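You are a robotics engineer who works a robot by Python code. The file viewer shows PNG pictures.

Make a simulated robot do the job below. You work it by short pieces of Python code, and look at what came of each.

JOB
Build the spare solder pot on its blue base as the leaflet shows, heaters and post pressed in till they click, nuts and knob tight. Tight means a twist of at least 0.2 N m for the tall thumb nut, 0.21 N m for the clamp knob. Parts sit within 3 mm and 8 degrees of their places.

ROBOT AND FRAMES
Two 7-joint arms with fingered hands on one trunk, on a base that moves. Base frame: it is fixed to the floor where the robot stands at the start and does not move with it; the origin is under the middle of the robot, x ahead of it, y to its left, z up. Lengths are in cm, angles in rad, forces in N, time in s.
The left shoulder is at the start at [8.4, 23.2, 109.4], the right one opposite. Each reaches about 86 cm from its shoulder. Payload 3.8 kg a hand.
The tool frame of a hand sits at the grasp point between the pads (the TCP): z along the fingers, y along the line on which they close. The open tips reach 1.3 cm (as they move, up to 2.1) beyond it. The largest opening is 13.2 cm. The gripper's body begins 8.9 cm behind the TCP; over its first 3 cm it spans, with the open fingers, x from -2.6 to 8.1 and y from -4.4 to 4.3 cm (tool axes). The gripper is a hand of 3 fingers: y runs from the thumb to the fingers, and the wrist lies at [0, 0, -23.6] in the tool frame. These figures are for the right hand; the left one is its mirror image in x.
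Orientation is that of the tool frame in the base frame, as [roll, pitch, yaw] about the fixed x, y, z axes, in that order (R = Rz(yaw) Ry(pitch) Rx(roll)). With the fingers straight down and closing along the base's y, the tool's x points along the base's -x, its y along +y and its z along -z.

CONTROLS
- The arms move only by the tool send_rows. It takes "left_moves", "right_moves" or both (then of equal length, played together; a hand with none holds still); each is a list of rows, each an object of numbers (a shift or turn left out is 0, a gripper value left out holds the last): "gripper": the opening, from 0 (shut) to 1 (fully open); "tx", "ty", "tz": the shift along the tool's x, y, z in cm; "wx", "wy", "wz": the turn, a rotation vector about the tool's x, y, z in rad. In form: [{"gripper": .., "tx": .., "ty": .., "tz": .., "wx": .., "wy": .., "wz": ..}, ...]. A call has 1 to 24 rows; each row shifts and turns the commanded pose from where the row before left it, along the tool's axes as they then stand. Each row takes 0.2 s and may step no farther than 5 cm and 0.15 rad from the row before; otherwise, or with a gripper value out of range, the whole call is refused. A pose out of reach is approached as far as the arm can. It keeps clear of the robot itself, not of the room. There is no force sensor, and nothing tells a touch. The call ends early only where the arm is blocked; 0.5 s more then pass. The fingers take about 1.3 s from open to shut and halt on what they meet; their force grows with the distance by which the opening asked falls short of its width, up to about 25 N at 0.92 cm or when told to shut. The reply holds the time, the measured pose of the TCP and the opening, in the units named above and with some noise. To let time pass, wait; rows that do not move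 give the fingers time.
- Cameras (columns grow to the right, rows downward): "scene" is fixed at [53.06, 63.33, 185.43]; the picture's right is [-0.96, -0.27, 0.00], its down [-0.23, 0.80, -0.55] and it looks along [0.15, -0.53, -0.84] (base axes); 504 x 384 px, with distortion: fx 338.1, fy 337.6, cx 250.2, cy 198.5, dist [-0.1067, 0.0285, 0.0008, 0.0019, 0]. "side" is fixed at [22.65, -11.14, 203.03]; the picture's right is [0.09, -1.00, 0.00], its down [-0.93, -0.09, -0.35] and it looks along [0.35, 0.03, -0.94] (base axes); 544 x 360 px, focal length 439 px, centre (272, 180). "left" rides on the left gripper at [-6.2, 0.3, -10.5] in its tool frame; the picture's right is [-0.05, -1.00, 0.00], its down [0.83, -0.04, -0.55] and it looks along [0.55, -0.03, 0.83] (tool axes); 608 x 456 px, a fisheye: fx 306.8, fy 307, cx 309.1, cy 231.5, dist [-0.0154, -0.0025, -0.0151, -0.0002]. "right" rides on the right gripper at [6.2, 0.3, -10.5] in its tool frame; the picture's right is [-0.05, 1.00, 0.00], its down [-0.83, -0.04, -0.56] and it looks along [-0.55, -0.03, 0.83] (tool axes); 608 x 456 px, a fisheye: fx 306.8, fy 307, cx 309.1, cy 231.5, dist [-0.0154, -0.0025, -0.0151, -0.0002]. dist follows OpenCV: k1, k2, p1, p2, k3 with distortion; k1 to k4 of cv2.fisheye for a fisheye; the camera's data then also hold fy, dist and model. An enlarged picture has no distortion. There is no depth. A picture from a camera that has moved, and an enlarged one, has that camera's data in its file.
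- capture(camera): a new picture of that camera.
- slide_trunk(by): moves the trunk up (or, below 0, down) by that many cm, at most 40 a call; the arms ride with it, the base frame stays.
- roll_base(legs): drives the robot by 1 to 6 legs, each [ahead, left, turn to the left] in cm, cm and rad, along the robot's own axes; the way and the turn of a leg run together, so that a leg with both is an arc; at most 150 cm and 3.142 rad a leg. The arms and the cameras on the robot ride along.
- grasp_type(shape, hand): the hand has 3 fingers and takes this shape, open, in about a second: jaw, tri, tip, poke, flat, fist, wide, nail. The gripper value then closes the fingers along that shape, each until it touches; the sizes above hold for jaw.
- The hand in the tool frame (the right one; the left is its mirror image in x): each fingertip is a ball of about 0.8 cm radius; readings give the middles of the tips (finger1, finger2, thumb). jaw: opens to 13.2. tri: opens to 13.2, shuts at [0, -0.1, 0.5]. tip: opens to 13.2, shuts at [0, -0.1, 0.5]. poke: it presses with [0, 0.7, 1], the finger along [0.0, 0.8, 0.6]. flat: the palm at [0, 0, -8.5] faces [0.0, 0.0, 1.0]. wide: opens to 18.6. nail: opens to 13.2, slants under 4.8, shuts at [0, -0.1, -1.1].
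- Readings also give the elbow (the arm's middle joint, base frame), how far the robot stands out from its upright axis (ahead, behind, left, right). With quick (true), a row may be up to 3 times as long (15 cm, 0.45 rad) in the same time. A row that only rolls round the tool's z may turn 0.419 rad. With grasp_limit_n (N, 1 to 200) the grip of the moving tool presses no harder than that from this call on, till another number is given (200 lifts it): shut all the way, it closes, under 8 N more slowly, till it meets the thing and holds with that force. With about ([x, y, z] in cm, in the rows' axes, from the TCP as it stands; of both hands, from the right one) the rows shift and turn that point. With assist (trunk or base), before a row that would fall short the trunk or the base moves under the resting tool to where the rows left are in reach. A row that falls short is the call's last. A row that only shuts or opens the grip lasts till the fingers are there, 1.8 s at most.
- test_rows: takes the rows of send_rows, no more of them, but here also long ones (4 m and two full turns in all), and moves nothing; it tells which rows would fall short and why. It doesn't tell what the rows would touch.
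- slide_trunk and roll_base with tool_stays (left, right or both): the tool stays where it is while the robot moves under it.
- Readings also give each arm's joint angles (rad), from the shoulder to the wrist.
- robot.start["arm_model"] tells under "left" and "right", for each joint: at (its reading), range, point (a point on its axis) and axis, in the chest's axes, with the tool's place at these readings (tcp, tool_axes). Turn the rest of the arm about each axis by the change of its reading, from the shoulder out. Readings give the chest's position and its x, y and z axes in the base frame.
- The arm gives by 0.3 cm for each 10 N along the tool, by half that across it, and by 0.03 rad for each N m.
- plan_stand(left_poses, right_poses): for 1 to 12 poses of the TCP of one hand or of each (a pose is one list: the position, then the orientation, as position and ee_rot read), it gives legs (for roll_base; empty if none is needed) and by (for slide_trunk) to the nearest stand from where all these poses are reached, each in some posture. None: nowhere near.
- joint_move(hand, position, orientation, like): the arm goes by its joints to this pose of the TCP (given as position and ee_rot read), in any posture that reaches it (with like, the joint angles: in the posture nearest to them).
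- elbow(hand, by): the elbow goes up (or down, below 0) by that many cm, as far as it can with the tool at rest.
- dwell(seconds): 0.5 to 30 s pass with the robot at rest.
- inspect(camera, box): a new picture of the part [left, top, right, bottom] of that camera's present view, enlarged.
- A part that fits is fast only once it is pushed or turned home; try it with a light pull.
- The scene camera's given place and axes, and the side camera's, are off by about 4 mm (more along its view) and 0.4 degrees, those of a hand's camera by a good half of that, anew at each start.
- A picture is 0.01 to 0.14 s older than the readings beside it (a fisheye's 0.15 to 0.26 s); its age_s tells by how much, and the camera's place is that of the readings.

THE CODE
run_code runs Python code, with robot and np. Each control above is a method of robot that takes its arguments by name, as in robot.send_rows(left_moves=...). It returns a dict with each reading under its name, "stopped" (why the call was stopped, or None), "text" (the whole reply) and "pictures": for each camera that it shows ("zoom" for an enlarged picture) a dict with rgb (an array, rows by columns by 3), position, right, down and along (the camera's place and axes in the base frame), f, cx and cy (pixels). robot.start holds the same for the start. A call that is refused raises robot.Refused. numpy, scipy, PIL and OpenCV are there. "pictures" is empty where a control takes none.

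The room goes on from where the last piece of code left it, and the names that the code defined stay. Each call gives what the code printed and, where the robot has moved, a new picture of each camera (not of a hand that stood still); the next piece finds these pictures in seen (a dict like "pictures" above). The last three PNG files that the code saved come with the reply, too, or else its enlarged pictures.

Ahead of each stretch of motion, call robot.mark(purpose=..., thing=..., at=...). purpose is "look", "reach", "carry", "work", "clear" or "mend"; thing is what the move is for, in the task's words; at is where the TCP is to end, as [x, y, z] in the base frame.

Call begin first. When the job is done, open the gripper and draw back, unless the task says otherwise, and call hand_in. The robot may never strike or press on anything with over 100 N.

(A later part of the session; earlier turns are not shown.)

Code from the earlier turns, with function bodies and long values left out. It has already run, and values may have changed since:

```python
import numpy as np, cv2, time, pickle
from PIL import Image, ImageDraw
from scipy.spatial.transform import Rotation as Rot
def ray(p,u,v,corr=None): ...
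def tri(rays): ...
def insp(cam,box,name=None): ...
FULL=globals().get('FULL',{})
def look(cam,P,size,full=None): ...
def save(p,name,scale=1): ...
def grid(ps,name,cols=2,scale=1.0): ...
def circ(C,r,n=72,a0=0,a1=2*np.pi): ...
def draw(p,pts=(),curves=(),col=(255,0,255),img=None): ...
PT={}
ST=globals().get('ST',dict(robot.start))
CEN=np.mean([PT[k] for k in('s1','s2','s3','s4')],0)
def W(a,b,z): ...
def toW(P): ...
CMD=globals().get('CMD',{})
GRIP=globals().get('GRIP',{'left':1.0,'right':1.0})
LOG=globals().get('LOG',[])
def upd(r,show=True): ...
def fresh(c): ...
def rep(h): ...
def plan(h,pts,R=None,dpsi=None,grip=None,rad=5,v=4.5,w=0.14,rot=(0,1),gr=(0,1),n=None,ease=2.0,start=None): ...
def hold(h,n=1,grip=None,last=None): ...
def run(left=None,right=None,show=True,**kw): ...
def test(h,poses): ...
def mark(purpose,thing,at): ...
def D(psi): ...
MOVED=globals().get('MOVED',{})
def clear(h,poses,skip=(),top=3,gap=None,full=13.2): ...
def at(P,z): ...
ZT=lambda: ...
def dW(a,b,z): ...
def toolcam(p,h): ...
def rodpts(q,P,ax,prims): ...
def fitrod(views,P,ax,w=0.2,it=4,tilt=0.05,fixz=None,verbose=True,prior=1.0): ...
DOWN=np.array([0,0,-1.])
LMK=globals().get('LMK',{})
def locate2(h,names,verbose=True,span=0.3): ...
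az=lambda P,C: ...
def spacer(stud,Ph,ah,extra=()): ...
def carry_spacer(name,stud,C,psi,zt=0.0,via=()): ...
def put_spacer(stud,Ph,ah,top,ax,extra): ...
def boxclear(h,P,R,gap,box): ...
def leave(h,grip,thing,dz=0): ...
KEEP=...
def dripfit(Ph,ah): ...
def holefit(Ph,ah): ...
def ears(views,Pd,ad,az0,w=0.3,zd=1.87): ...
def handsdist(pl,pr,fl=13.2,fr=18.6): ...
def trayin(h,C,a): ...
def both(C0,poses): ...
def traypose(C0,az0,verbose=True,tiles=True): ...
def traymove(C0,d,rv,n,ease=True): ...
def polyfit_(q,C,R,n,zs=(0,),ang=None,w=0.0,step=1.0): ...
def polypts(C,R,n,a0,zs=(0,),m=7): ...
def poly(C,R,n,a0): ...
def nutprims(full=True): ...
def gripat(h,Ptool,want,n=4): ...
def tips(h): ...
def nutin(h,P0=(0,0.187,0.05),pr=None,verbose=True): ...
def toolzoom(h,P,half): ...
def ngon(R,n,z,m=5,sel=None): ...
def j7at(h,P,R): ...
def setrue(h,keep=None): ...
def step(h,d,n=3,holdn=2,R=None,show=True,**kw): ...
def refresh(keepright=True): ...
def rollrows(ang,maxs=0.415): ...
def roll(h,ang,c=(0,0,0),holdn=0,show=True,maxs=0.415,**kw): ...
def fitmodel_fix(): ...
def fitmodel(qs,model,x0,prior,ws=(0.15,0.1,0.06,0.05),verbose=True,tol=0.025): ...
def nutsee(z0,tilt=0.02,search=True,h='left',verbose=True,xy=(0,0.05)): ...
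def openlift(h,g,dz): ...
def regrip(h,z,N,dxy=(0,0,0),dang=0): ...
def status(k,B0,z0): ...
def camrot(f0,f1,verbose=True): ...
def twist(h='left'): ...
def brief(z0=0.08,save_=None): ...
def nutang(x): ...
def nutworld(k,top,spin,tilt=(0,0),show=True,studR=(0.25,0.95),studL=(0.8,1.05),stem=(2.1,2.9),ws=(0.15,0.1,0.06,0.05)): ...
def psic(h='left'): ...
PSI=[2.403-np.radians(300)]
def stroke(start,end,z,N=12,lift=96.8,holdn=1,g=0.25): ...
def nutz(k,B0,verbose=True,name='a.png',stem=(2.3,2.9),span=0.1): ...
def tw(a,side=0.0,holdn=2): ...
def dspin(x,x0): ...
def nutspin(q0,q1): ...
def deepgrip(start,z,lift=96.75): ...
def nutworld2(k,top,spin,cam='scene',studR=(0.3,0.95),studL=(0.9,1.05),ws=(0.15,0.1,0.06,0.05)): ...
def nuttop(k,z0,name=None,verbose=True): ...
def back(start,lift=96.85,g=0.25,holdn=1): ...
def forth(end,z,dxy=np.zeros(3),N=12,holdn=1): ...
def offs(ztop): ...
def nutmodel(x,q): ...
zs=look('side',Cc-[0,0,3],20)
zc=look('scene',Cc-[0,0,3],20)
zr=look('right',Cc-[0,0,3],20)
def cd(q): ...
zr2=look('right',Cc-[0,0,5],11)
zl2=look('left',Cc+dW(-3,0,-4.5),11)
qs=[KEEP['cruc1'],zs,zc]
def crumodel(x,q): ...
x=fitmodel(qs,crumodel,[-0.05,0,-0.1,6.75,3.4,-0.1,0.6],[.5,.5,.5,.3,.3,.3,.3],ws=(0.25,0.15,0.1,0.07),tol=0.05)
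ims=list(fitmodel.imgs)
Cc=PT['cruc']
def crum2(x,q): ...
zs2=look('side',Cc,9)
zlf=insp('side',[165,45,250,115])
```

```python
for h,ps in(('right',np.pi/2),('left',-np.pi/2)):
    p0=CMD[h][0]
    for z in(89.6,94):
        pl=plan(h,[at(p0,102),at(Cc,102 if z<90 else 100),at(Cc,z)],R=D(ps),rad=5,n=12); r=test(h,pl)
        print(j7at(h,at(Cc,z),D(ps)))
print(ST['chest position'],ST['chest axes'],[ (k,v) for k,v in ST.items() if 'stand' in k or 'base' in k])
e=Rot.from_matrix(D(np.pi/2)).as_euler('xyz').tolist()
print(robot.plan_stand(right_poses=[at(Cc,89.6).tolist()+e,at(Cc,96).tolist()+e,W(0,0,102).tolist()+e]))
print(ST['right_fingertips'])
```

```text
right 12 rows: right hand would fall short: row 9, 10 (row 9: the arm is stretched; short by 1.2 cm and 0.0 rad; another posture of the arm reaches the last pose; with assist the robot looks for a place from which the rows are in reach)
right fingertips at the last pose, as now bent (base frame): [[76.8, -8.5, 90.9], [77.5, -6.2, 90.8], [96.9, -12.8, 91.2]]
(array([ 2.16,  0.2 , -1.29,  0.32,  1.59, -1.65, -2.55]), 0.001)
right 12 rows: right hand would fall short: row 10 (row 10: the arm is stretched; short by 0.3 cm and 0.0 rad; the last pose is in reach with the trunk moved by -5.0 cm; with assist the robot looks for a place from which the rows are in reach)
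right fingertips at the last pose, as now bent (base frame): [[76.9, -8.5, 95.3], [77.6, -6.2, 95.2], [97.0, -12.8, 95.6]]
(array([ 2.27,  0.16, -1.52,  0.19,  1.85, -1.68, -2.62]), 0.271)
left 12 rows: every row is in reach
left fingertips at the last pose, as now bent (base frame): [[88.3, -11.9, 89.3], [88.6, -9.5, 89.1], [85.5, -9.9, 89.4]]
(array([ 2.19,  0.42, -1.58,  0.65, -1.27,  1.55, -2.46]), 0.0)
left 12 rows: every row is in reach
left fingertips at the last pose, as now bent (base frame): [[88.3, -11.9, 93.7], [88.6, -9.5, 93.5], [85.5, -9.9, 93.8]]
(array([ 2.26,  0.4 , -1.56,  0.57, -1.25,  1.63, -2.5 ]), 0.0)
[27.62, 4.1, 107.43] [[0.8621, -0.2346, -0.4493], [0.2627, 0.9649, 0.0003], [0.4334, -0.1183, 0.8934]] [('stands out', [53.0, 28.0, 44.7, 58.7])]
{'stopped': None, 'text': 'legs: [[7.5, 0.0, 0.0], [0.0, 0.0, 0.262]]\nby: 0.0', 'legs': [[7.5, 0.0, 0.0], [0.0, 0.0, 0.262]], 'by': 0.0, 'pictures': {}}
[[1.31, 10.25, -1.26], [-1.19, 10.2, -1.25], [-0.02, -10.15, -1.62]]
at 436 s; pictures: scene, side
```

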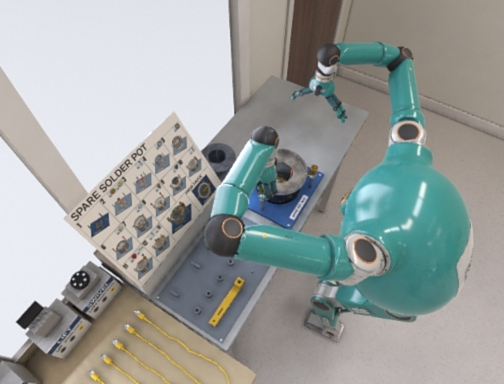

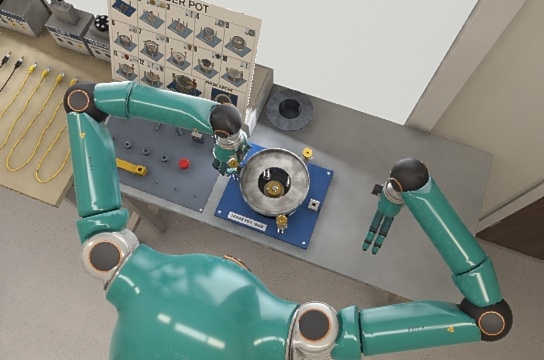

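```python
last=None
for l in LOG:
    if 'right_finger_gap' in l and l['right_finger_gap']>11:
        s=(round(l['right_finger_gap'],1),)
        if s!=last: print(round(l['time'],1),l['right_finger_gap'],l['right_fingertips'],np.round(toW(np.array(l['right_position'])),2))
        last=s
```

```text
2.1 13.2 [[1.2, 7.41, 0.5], [-1.22, 7.43, 0.44], [-0.02, -7.49, 0.45]] [ -2.84 -18.65 108.91]
104.0 18.56 [[1.21, 10.2, -1.17], [-1.21, 10.2, -1.21], [0.0, -10.17, -1.53]] [ 22.63 -12.96 101.01]
104.5 18.5 [[1.21, 10.2, -1.17], [-1.16, 10.26, -1.33], [0.0, -10.17, -1.53]] [ 22.63 -12.96 101.01]
106.8 15.02 [[1.15, 8.31, 0.01], [-1.19, 8.43, 0.03], [0.05, -8.48, -0.15]] [ 22.52 -12.98  91.8 ]
108.8 13.42 [[1.15, 7.5, 0.42], [-1.15, 7.48, 0.45], [-0.03, -7.62, 0.26]] [ 22.76 -13.12  90.25]
110.1 13.06 [[1.16, 7.42, 0.49], [-1.18, 7.52, 0.52], [-0.01, -7.75, 0.28]] [ 22.72 -13.02  93.27]
115.1 12.96 [[1.25, 7.46, 0.47], [-1.24, 7.3, 0.52], [-0.01, -7.51, 0.33]] [-0.02  0.   93.  ]
116.4 12.95 [[1.25, 7.46, 0.47], [-1.24, 7.3, 0.52], [0.0, -7.37, 0.42]] [-0.14 -0.13 91.95]
118.4 15.38 [[1.22, 8.47, -0.1], [-1.19, 8.32, -0.1], [-0.04, -8.59, -0.26]] [-0.14 -0.13 91.95]
122.0 17.98 [[1.19, 9.71, -1.02], [-1.21, 9.94, -0.95], [-0.01, -9.93, -1.41]] [ 24.2  -40.8   94.32]
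124.5 16.32 [[1.22, 8.63, -0.3], [-1.14, 8.68, -0.27], [0.0, -8.91, -0.51]] [ 24.04 -40.55  90.44]
129.4 16.25 [[1.2, 8.57, -0.33], [-1.16, 8.65, -0.31], [0.0, -8.91, -0.51]] [ -0.02  -0.13 100.01]
133.4 17.94 [[1.14, 9.78, -1.07], [-1.26, 9.95, -1.03], [0.0, -9.98, -1.29]] [-0.04 -0.29 91.53]
136.5 13.04 [[1.2, 7.34, 0.57], [-1.23, 7.29, 0.61], [-0.02, -7.41, 0.33]] [ -1.24 -34.95  98.07]
137.2 12.94 [[1.19, 7.32, 0.49], [-1.18, 7.28, 0.51], [-0.02, -7.41, 0.33]] [ -1.24 -34.92  98.09]
176.9 13.18 [[1.22, 7.5, 0.52], [-1.18, 7.51, 0.48], [0.0, -7.46, 0.43]] [ -1.27 -35.16  85.66]
177.8 14.17 [[1.31, 8.03, 0.24], [-1.24, 7.99, 0.2], [0.08, -8.04, 0.07]] [ -1.3  -34.83  85.48]
179.6 15.06 [[1.18, 8.16, 0.07], [-1.25, 8.14, 0.06], [-0.03, -8.02, -0.01]] [ -1.37 -34.86  85.53]
181.1 15.7 [[1.18, 8.22, -0.08], [-1.23, 8.21, -0.06], [0.01, -7.89, -0.02]] [ -1.47 -34.83  85.58]
182.6 12.87 [[1.19, 8.36, 0.24], [-1.15, 8.56, 0.1], [-0.01, -7.43, 0.24]] [ -1.41 -34.9   86.28]
188.1 14.48 [[1.18, 8.89, -0.29], [-1.25, 6.99, 0.95], [-0.05, -8.95, -0.43]] [ -1.25 -34.83  86.62]
189.3 15.51 [[1.18, 8.86, -0.41], [-1.21, 7.16, 0.8], [0.01, -8.71, -0.5]] [ -1.48 -34.69  86.61]
189.8 15.15 [[1.18, 8.86, -0.41], [-1.22, 7.42, 0.66], [0.0, -8.49, -0.27]] [ -1.48 -34.84  86.34]
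191.4 15.29 [[1.18, 8.86, -0.41], [-1.2, 7.61, 0.58], [-0.06, -8.39, -0.2]] [ -1.43 -34.85  86.3 ]
193.4 12.36 [[1.25, 6.07, 0.87], [-1.21, 5.42, 1.01], [0.02, -4.81, 1.08]] [ -1.55 -34.89  87.  ]
194.3 13.08 [[1.24, 7.25, 0.65], [-1.17, 7.28, 0.56], [0.08, -7.51, 0.4]] [ -1.54 -34.83  91.68]
215.9 18.57 [[1.12, 10.06, -1.19], [-1.19, 10.2, -1.25], [0.05, -10.25, -1.48]] [  0.01 -27.89  99.35]
at 436 s; pictures: none, as the robot has not moved
```

```python
MOVED['nutL']=(0,11.5,1.33,96.1)
p,R=CMD['left']; mark('clear','tall thumb nut',p+[0,0,3])
run(left=[(p-[0,0,0.2],R,0.12),(p-[0,0,0.1],R,0.25)],show=False)
p0=CMD['left'][0]; tg=at(Cc,94.2)+dW(0.1,0.3,0)
pl=plan('left',[at(p0,100.3),W(14,4.5,99),tg],R=D(-np.pi/2),dpsi=-np.pi/2-PSI[0],grip=0.8,rad=[3,6],rot=(0.08,0.92),gr=(0.7,1),w=0.148)
print(len(pl),clear('left',pl[2:],top=5)); test('left',pl)
```

```text
24 [('nutL', (1.77, 0)), ('cruc', (1.83, 21)), ('drip', (2.91, 0)), ('leaflet', (3.46, 13)), ('stL', (3.92, 0))]
left 24 rows: every row is in reach
left fingertips at the last pose, as now bent (base frame): [[89.1, -11.7, 93.7], [89.5, -9.4, 93.7], [85.0, -9.4, 93.8]]
at 437 s; pictures: scene, left, side
```

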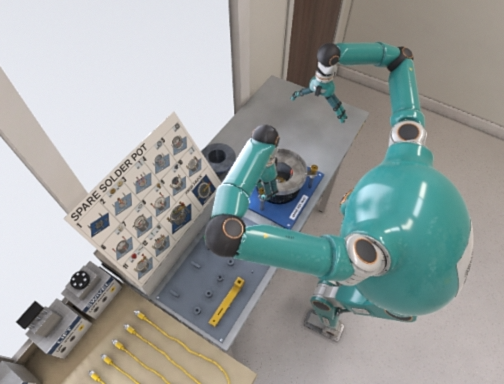

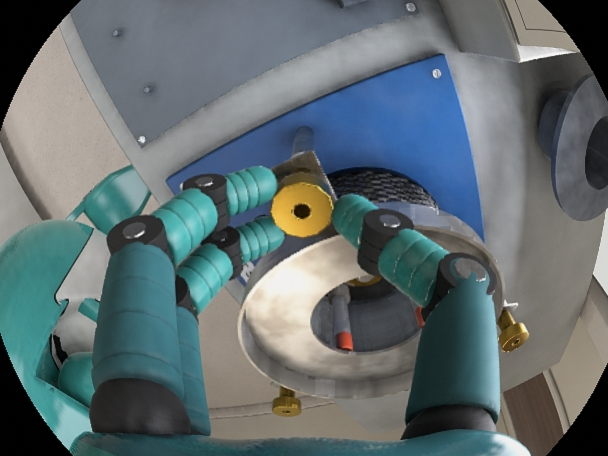

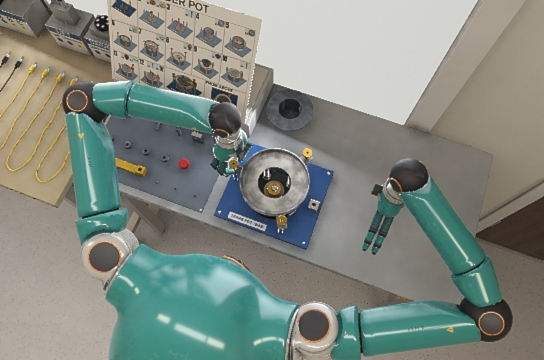

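```python
mark('reach','crucible',at(Cc,89.8))
run(left=pl)
upd(robot.grasp_type(shape='wide',hand='left')); GRIP['left']=1.0; rep('left'); print(ST['left_fingertips'])
CP=[('circ',6.8,0.4,0,355,72),('circ',3.39,0,0,355,48)]
LMK['cruc']=(Cc,CP,16,0.3)
fresh('left'); pt,Rt=locate2('left',['cruc']); print('crucible in tool',(Rt.T@(Cc-pt)).round(3)); save(locate2.tiles[0],'a.png',1.3)
```

```text
left W[23.37  4.02 94.16] psi -1.565 tilt [-0.0057  0.0005] gap 10.21 | meas-cmd W[-0.31 -0.25 -0.04] rot [0.0005 0.0057 0.0055] | q [ 2.19  0.39 -1.33  0.57 -1.47  1.7  -2.48] t 442.1
left W[23.38  4.04 94.18] psi -1.565 tilt [-0.0037 -0.    ] gap 18.48 | meas-cmd W[-0.3  -0.24 -0.02] rot [-0.      0.0037  0.0055] | q [ 2.19  0.39 -1.33  0.57 -1.47  1.7  -2.48] t 443.0
[[-1.17, 10.05, -1.23], [1.16, 10.08, -1.21], [-0.03, -10.11, -1.43]]
locate left  cruc 116/120 shift [ 0.127 -0.034 -0.051 -0.     0.     0.   ] true-cmd [-0.064 -0.278 -0.176]
crucible in tool [-0.018 -0.024  2.975]
at 443 s; pictures: scene, left, side, a.png
```

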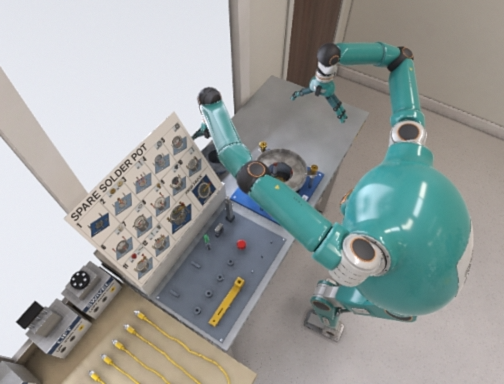

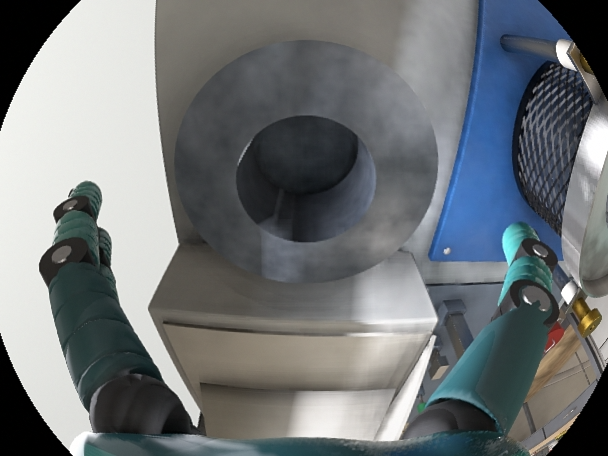

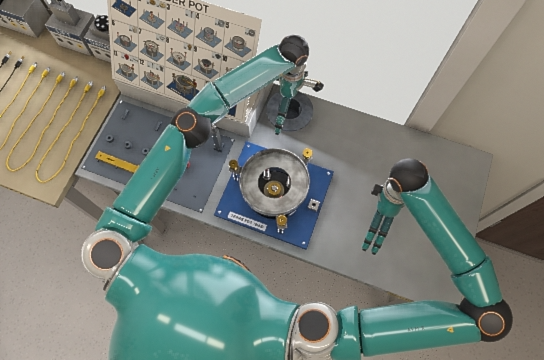

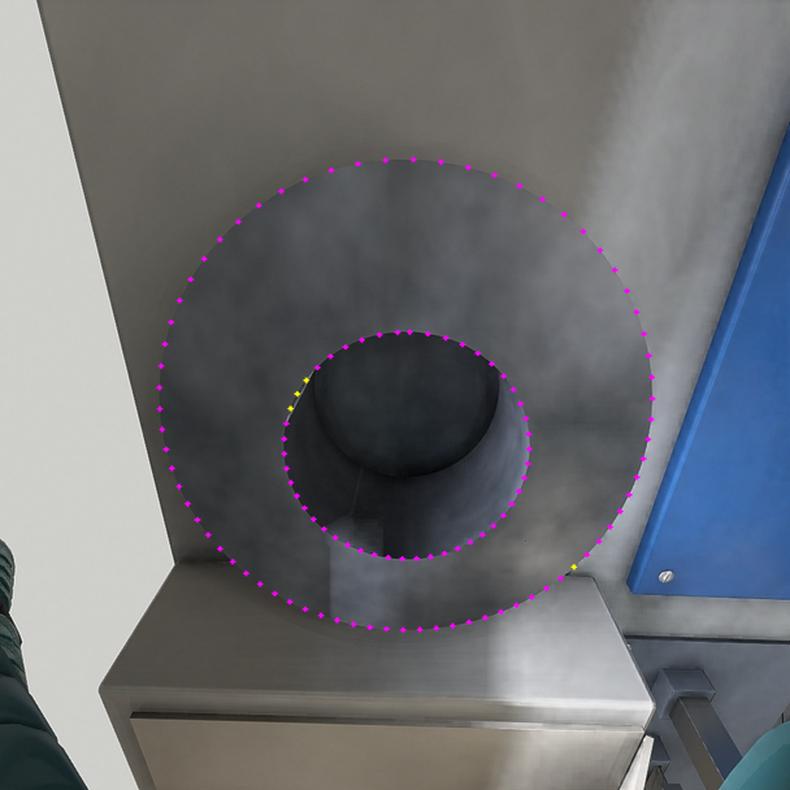

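```python
tg=gripat('left',Rt.T@(Cc-pt),[0,0.02,-1.25]); pl=plan('left',[tg],grip=0.815,n=5,gr=(0,0.9))
run(left=pl+[pl[-1]],show=False); run(left=hold('left',1,0),grasp_limit_n=25); print(ST['left_fingertips'])
def crucin(P0,ax0=(0,0,1),verbose=True):
    fresh('left'); f=toolcam(FULL['left'],'left'); P,ax=fitrod([(f,[('circ',6.8,0.4,0,355,120),('circ',3.39,0,0,355,72)])],P0,ax0,w=0.3,it=5,verbose=False); 
    if verbose: print('crucible in tool',P.round(3),ax.round(3),'t',ST['time'])
    return P,ax
Pc,ac=crucin([0,0,-1.25]); i0=fitrod.imgs[0]
mark('carry','crucible',W(0,0,94))
step('left',[0,0,1.3],n=3,holdn=1); Pc,ac=crucin(Pc); print(ST['left_fingertips']); grid([i0,fitrod.imgs[0]],'a.png',2)
```

```text
left W[23.44  4.04 90.17] psi -1.563 tilt [-0.0057  0.0005] gap 12.97 | meas-cmd W[-0.19 -0.22  0.19] rot [0.0005 0.0057 0.0075] | q [ 2.13  0.41 -1.34  0.64 -1.48  1.64 -2.44] t 446.0
[[-1.21, 7.31, 0.43], [1.17, 7.17, 0.43], [0.08, -7.47, 0.37]]
crucible in tool [-0.075 -0.025 -1.162] [0.004 0.004 1.   ] t 446.0
left W[23.24  3.94 91.88] psi -1.567 tilt [-0.0099 -0.0035] gap 10.62 | meas-cmd W[-0.39 -0.32  0.6 ] rot [-0.0035  0.0099  0.0035] | q [ 2.15  0.41 -1.33  0.62 -1.48  1.66 -2.45] t 447.3
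crucible in tool [-0.299  0.047 -1.201] [0.028 0.009 1.   ] t 447.3
[[-1.22, 4.66, 0.85], [1.17, 4.77, 0.88], [0.02, -5.32, 0.9]]
at 447 s; pictures: scene, left, side, a.png
```

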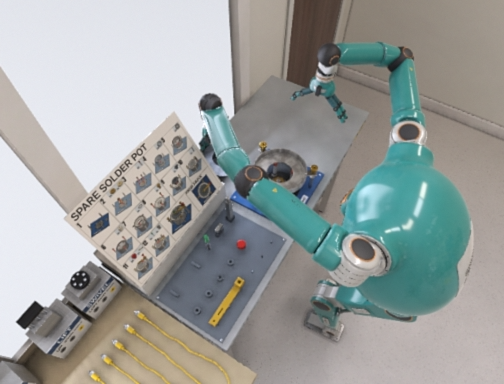

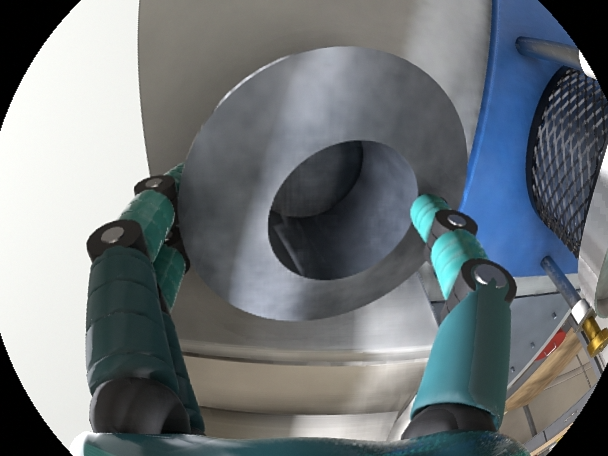

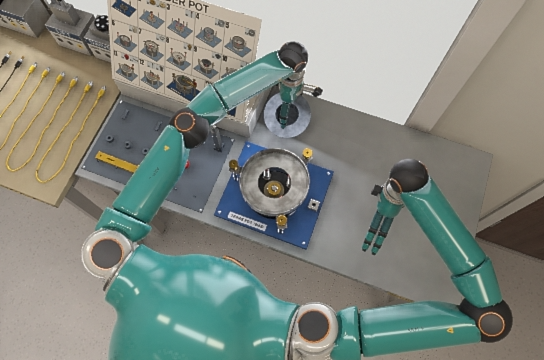

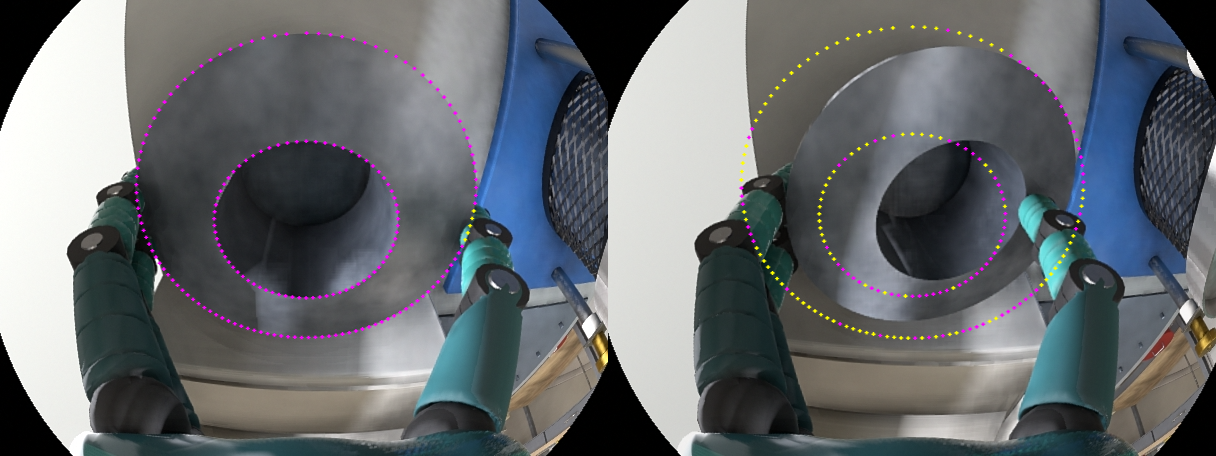

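```python
for c in('left','right','side','scene'): fresh(c)
zr=look('right',Cc-[0,0,3],22); zs=look('side',Cc-[0,0,2],22); zc=look('scene',Cc-[0,0,2],22)
grid([FULL['left'],zr,zs,zc],'a.png',2,1.1)
r=robot.capture(camera='left'); print({k:v for k,v in r.items() if k.startswith('left') or k=='time'}, FULL['left'].get('age_s'))
```

```text
{} 0.188
at 447 s; pictures: a.png
```

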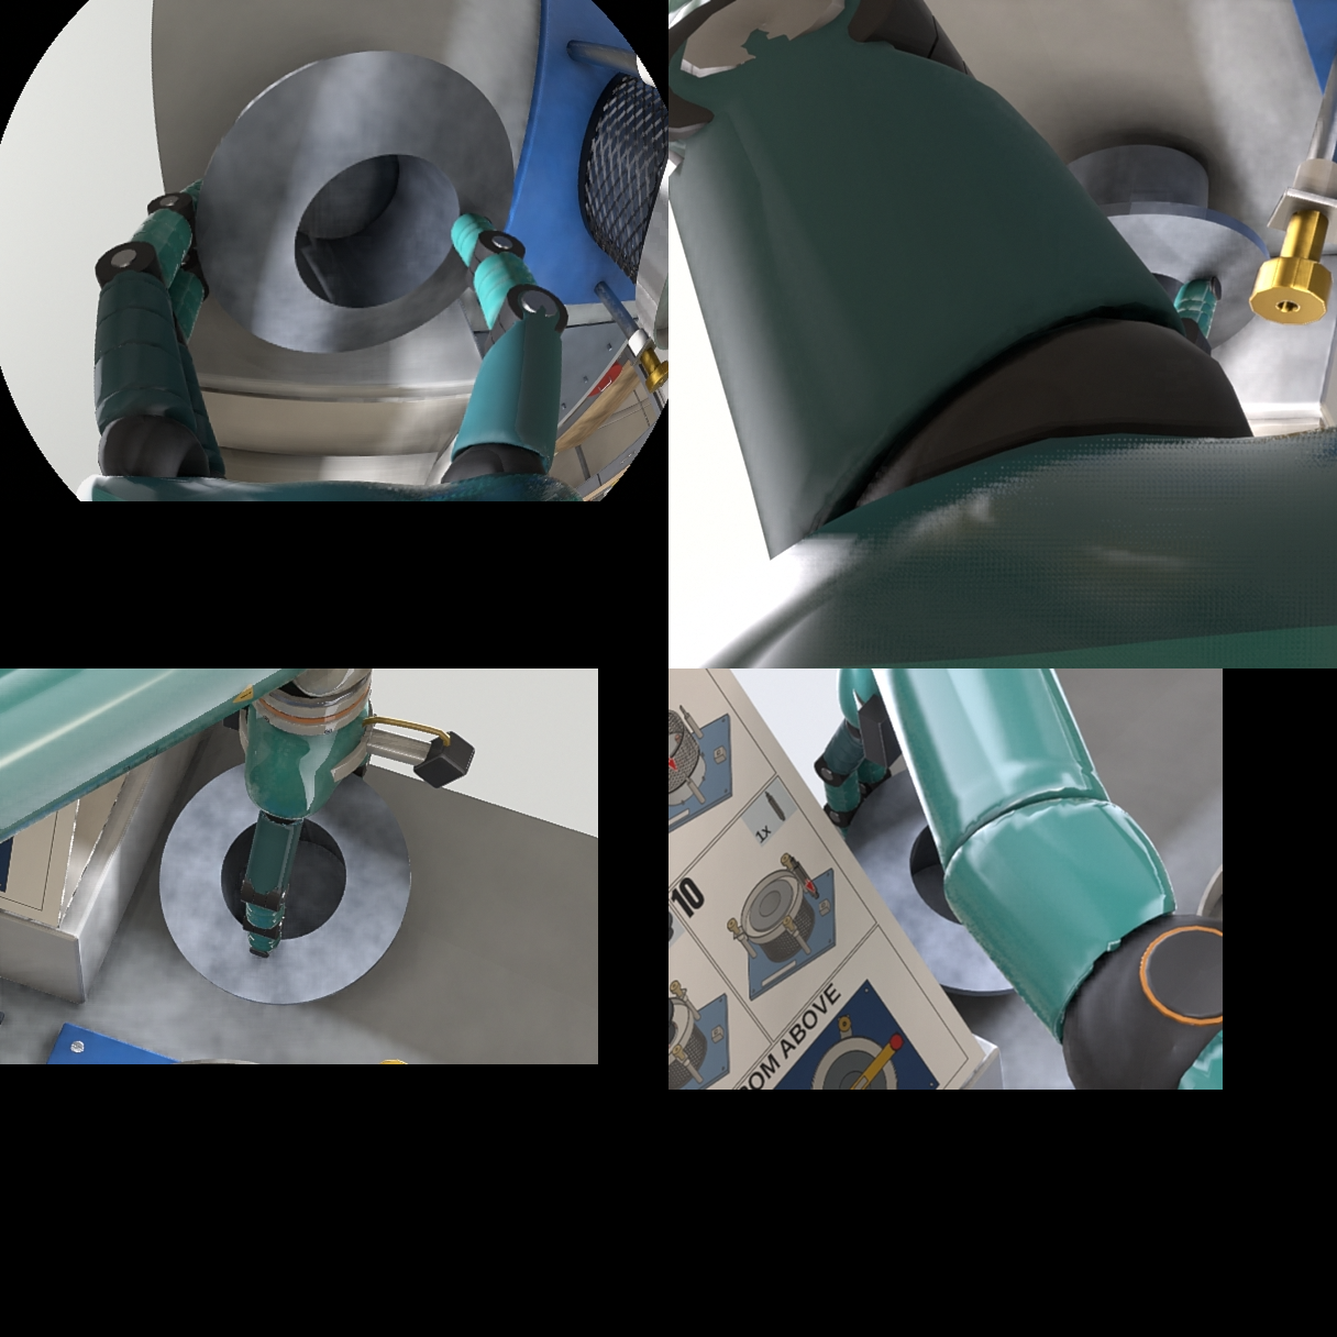

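```python
def crupose(qs,P0,ax0,ws=(0.5,0.3,0.15,0.08)):
    P0=np.array(P0,float); ax0=np.array(ax0,float)
    def un(x):
        a=ax0+[x[3],x[4],0]; return P0+x[:3],a/np.linalg.norm(a)
    def model(x,q):
        P,a=un(x); return rodpts(q,P,a,CP)
    x=fitmodel(qs,model,[0]*5,[1,1,1,.2,.2],ws=ws,tol=0.06); return un(x)
LMK['boxc']=LMK['bFL']
pt,Rt=locate2('left',['spF','shaftL'])
# seeds from marked points
P1,e=tri([ray(FULL['left'],343,210),ray(zs,283/1.1,(878-668)/1.1)]); print(toW(P1),e)
best=None
for t in(0.25,0.35,0.45):
    P,a=crupose([FULL['left'],zs],P1,dW(np.sin(t),0,-np.cos(t))); print(toW(P).round(2),toW(CEN+a).round(3)-[0,0,CEN[2]],np.degrees(np.arccos(-a[2])).round(1))
    if best is None or fitmodel.good>best[0]: best=(fitmodel.good,P,a,list(fitmodel.imgs))
_,P,a,ims=best; grid(ims,'a.png',2,1.2); print('hand',toW(pt))
```

```text
locate left  spF 55/74 shaftL 42/42 shift [ 0.111  0.114 -0.147 -0.001 -0.    -0.   ] true-cmd [-0.212 -0.35   0.431]
[21.8053  4.2039 90.5714] [0.069, 0.069]
fit good 195/240 x [-0.307 -0.007  0.738  0.068 -0.027] sd [0.003 0.002 0.006 0.002 0.001]
[21.51  4.12 91.31] [ 0.314  -0.008  -0.9497] 18.3
fit good 201/240 x [-0.307 -0.     0.749 -0.031 -0.009] sd [0.003 0.002 0.006 0.002 0.001]
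[21.51  4.12 91.32] [ 0.318  -0.017  -0.9477] 18.6
fit good 151/240 x [-0.012  0.019  0.202  0.014 -0.005] sd [0.004 0.002 0.008 0.005 0.003]
[21.79  4.22 90.77] [ 0.447  -0.001  -0.8947] 26.5
hand [23.4191  3.9094 91.7066]
at 447 s; pictures: a.png
```

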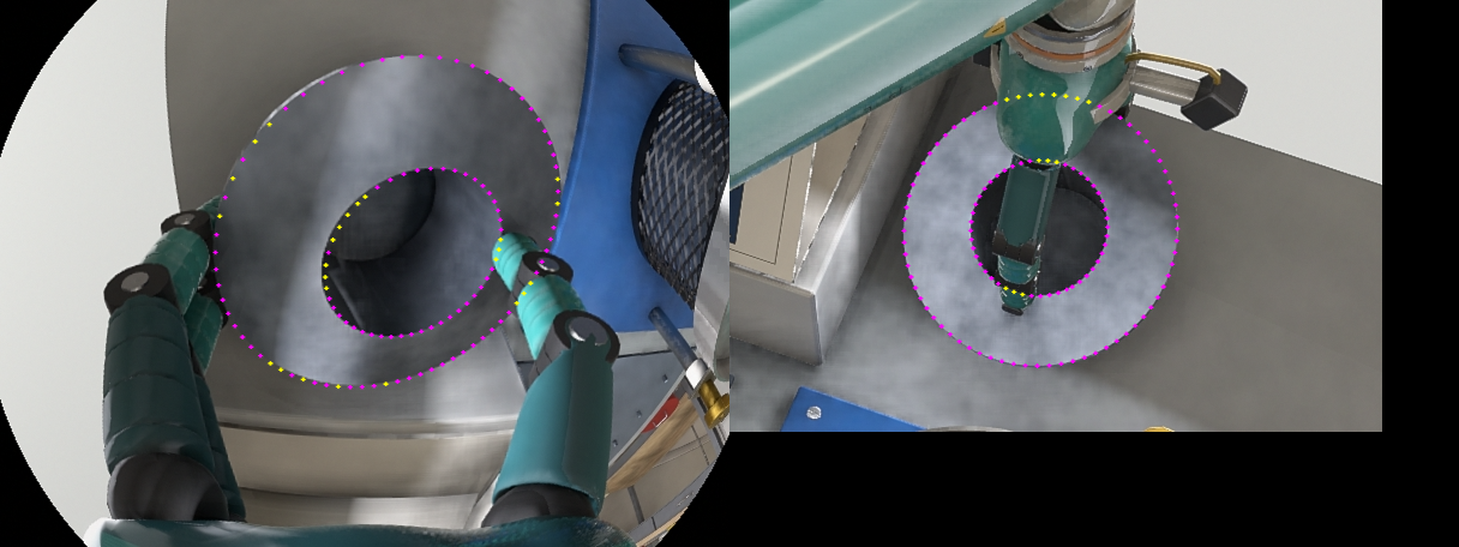

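```python
a=Image.fromarray(i0); b=Image.fromarray(FULL['left']['rgb'])
grid([np.array(a.crop((60,140,200,300)).resize((700,800),Image.LANCZOS)),np.array(a.crop((430,170,570,330)).resize((700,800),Image.LANCZOS))],'a.png',2)
zl=toolzoom('left',[0,5.5,-1],70); zt_=toolzoom('left',[0,-5.5,-1],70); grid([zl,zt_],'b.png',2,1.1)
print([ (round(l['time'],1),l['left_finger_gap'],l['left_fingertips']) for l in LOG[-5:]])
```

```text
[(442.1, 10.21, [[-1.28, 6.01, 0.56], [1.15, 6.04, 0.53], [0.02, -6.04, 0.42]]), (443.0, 18.48, [[-1.17, 10.05, -1.23], [1.16, 10.08, -1.21], [-0.03, -10.11, -1.43]]), (444.7, 15.45, [[-1.23, 7.94, 0.04], [1.26, 7.95, 0.13], [-0.03, -7.99, -0.05]]), (446.0, 12.97, [[-1.21, 7.31, 0.43], [1.17, 7.17, 0.43], [0.08, -7.47, 0.37]]), (447.3, 10.62, [[-1.22, 4.66, 0.85], [1.17, 4.77, 0.88], [0.02, -5.32, 0.9]])]
at 447 s; pictures: a.png, b.png
```

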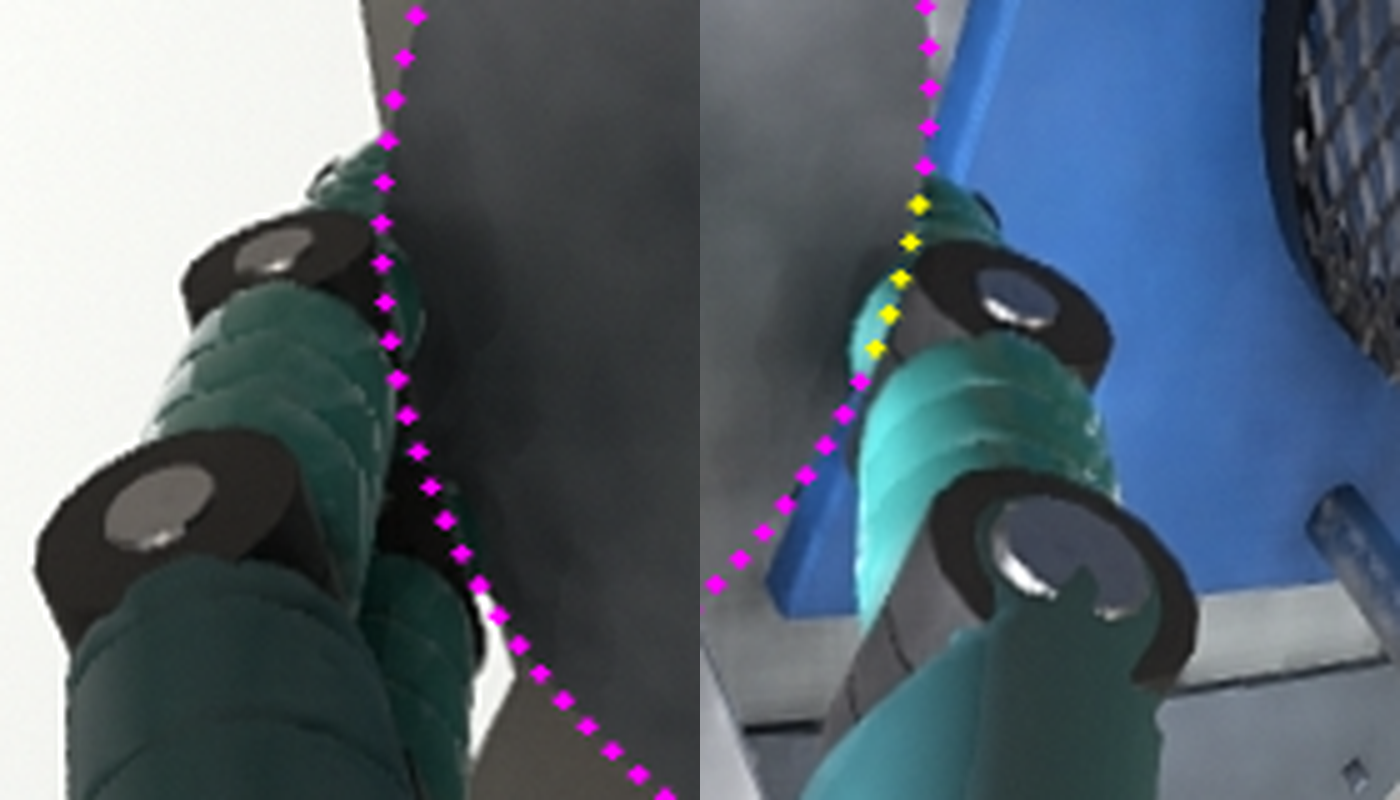

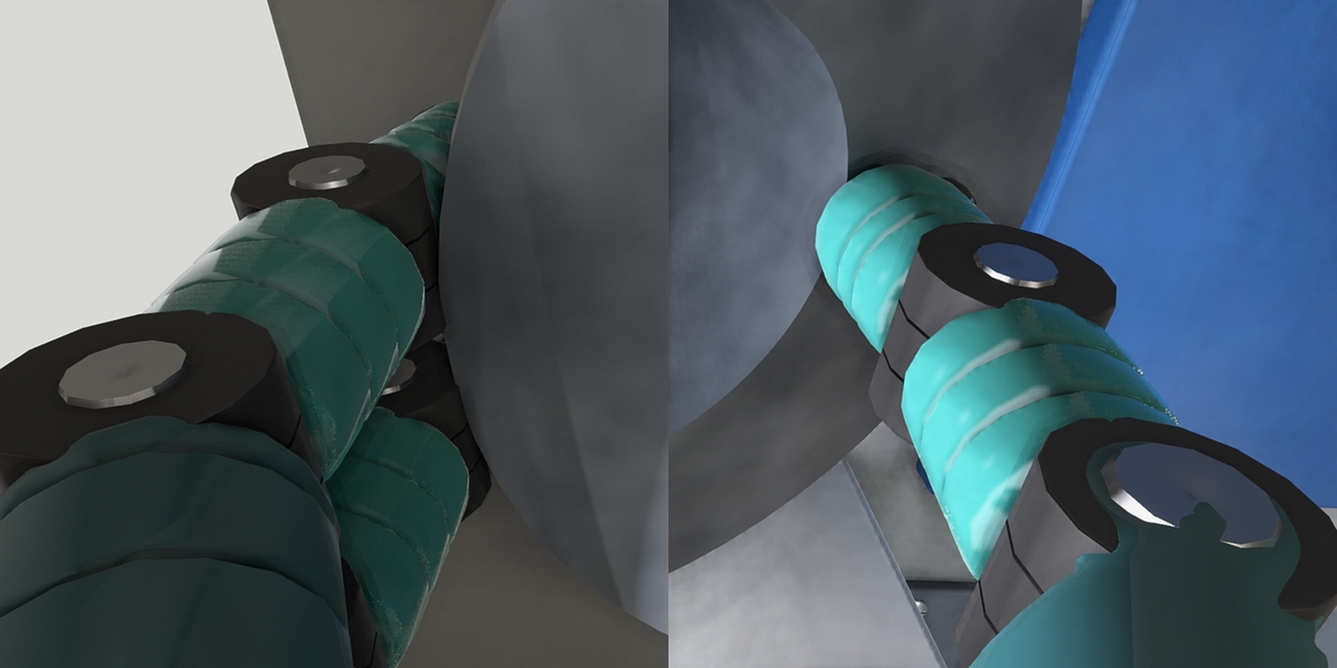

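```python
f=toolcam(FULL['left'],'left')
def onx(u,v,x,q=f):
    o,d=ray(q,u,v); return (o+d*(x-o[0])/d[0]).round(2)
for name,(u,v),xs in(('f1 DIP',(60+273/5,140+248/5),(-2.1,-2.25)),('f1 PIP',(60+160/5,140+500/5),(-2.2,-2.35)),('th DIP',(430+(1015-700)/5,170+293/5),(-1.0,-1.15)),('th PIP',(430+(1070-700)/5,170+555/5),(-1.1,-1.3))):
    print(name,[onx(u,v,x) for x in xs])
print('now')
for name,q,(u,v),xs in(('f1 DIP',zl,(327/1.1,171/1.1),(-2.1,-2.25)),('f1 PIP',zl,(123/1.1,370/1.1),(-2.2,-2.35)),('th DIP',zt_,((1016-668)/1.1,262/1.1),(-1.0,-1.15)),('th PIP',zt_,((1195-668)/1.1,490/1.1),(-1.1,-1.3))):
    print(name,[onx(u,v,x,q) for x in xs])
```

```text
f1 DIP [array([-2.1 ,  6.82, -1.95]), array([-2.25,  6.58, -2.25])]
f1 PIP [array([-2.2 ,  5.65, -5.07]), array([-2.35,  5.44, -5.27])]
th DIP [array([-1.  , -7.16, -1.82]), array([-1.15, -6.95, -2.06])]
th PIP [array([-1.1 , -5.82, -4.88]), array([-1.3 , -5.58, -5.1 ])]
now
f1 DIP [array([-2.1 ,  5.37, -1.45]), array([-2.25,  5.19, -1.78])]
f1 PIP [array([-2.2 ,  5.11, -4.76]), array([-2.35,  4.93, -4.97])]
th DIP [array([-1.  , -5.69, -1.31]), array([-1.15, -5.53, -1.56])]
th PIP [array([-1.1 , -5.47, -4.6 ]), array([-1.3 , -5.25, -4.82])]
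at 447 s; pictures: none, as the robot has not moved
```

```python
p,R=CMD['left']; mark('mend','crucible',at(p,91.8))
gs=[0.38,0.42,0.46,0.50,0.54,0.58,0.62,0.655,0.69,0.725,0.76,0.795,0.83,0.87,0.92,0.92,0.92]
zs_=[91.7,92.15,92.2,92.2,92.15,92.1,92.05,91.95,91.9,91.85,91.8,91.8,91.8,91.8,91.8,91.8,91.8]
run(left=[(at(p,z),R,g) for g,z in zip(gs,zs_)]); print(ST['left_fingertips'])
for c in('left','side'): fresh(c)
pt,Rt=locate2('left',['spF','shaftL']); zs=look('side',Cc-[0,0,1],20)
P,a=crupose([FULL['left'],zs],Cc,[0,0,-1.]); print(toW(P).round(2),np.degrees(np.arccos(-a[2])).round(1)); grid(fitmodel.imgs,'a.png',2,1.1)
```

```text
left W[23.5   4.04 91.77] psi -1.565 tilt [ 0.0024 -0.0048] gap 17.01 | meas-cmd W[-0.13 -0.22 -0.03] rot [-0.0048 -0.0024  0.0055] | q [ 2.15  0.42 -1.33  0.64 -1.48  1.66 -2.44] t 453.6
[[-1.2, 9.14, -0.72], [1.19, 9.18, -0.67], [-0.04, -9.42, -0.86]]
locate left  spF 64/74 shaftL 26/42 shift [-0.086  0.101 -0.123 -0.002  0.001 -0.002] true-cmd [-0.058 -0.227 -0.187]
fit good 212/240 x [ 0.138 -0.134 -0.052 -0.006 -0.005] sd [0.002 0.002 0.005 0.002 0.001]
[23.74  3.88 91.  ] 0.5
at 454 s; pictures: scene, left, side, a.png
```

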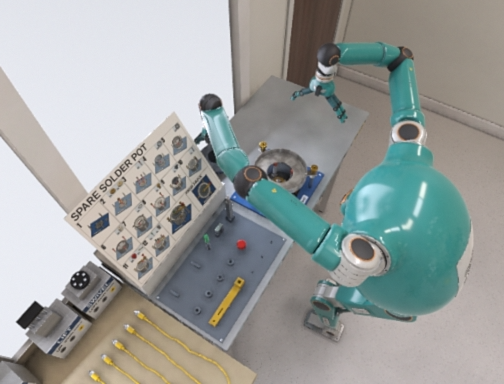

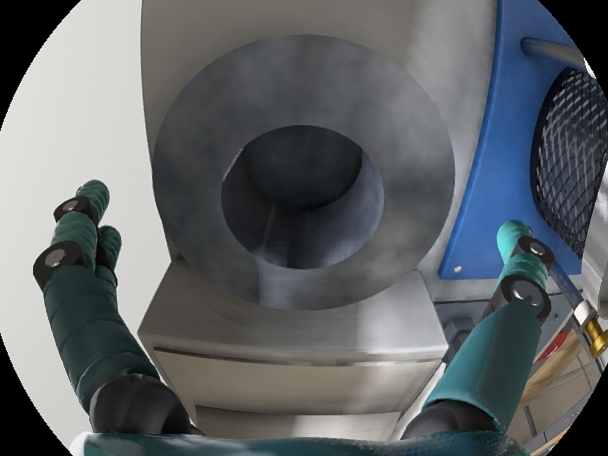

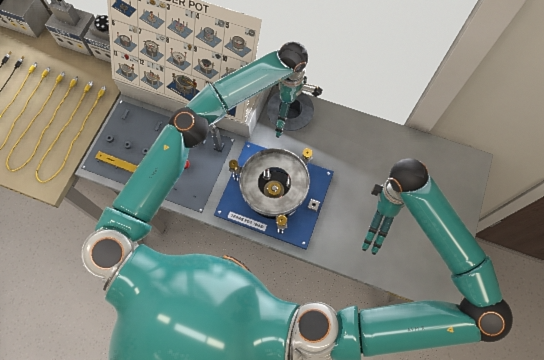

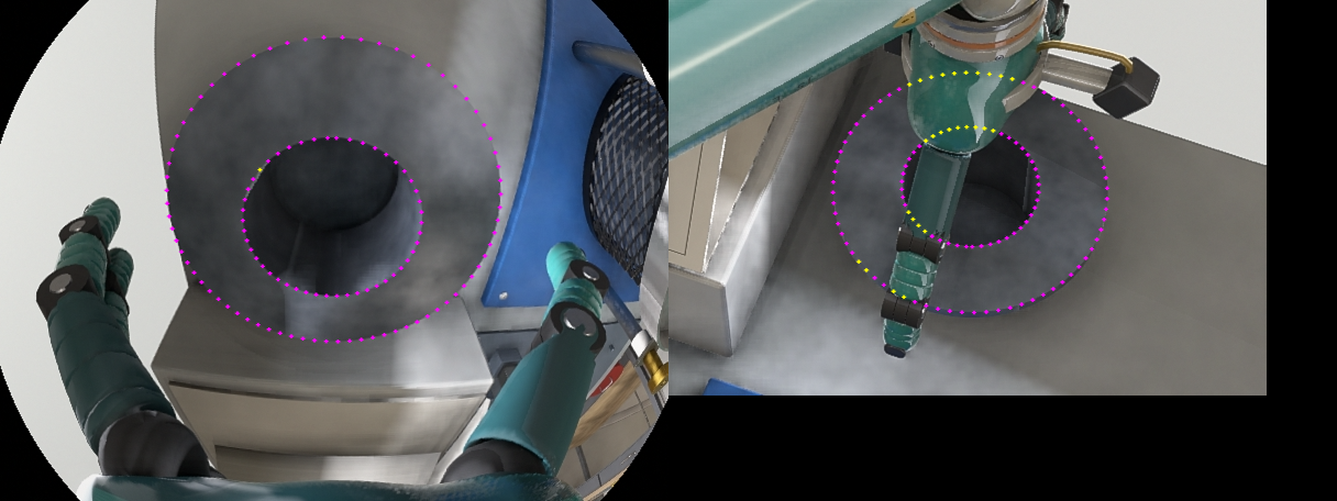

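```python
PT['cruc']=at(P,91.05); Cc=PT['cruc']; LMK['cruc']=(Cc,CP,16,0.3)
zs=look('side',W(20,13,98),22); zl=insp('left',[130,250,470,440])
edge=[W(14.1,13,83.88),W(14.1,13,92.3),W(29,13,118.5)]
grid([draw(zs,[],[edge,[W(14.1,13,92.3),W(30,13,92.3)]]),draw(zl,[],[edge,[W(14.1,13,92.3),W(30,13,92.3)]])],'a.png',2,1.2)
```

```text
at 454 s; pictures: a.png
```

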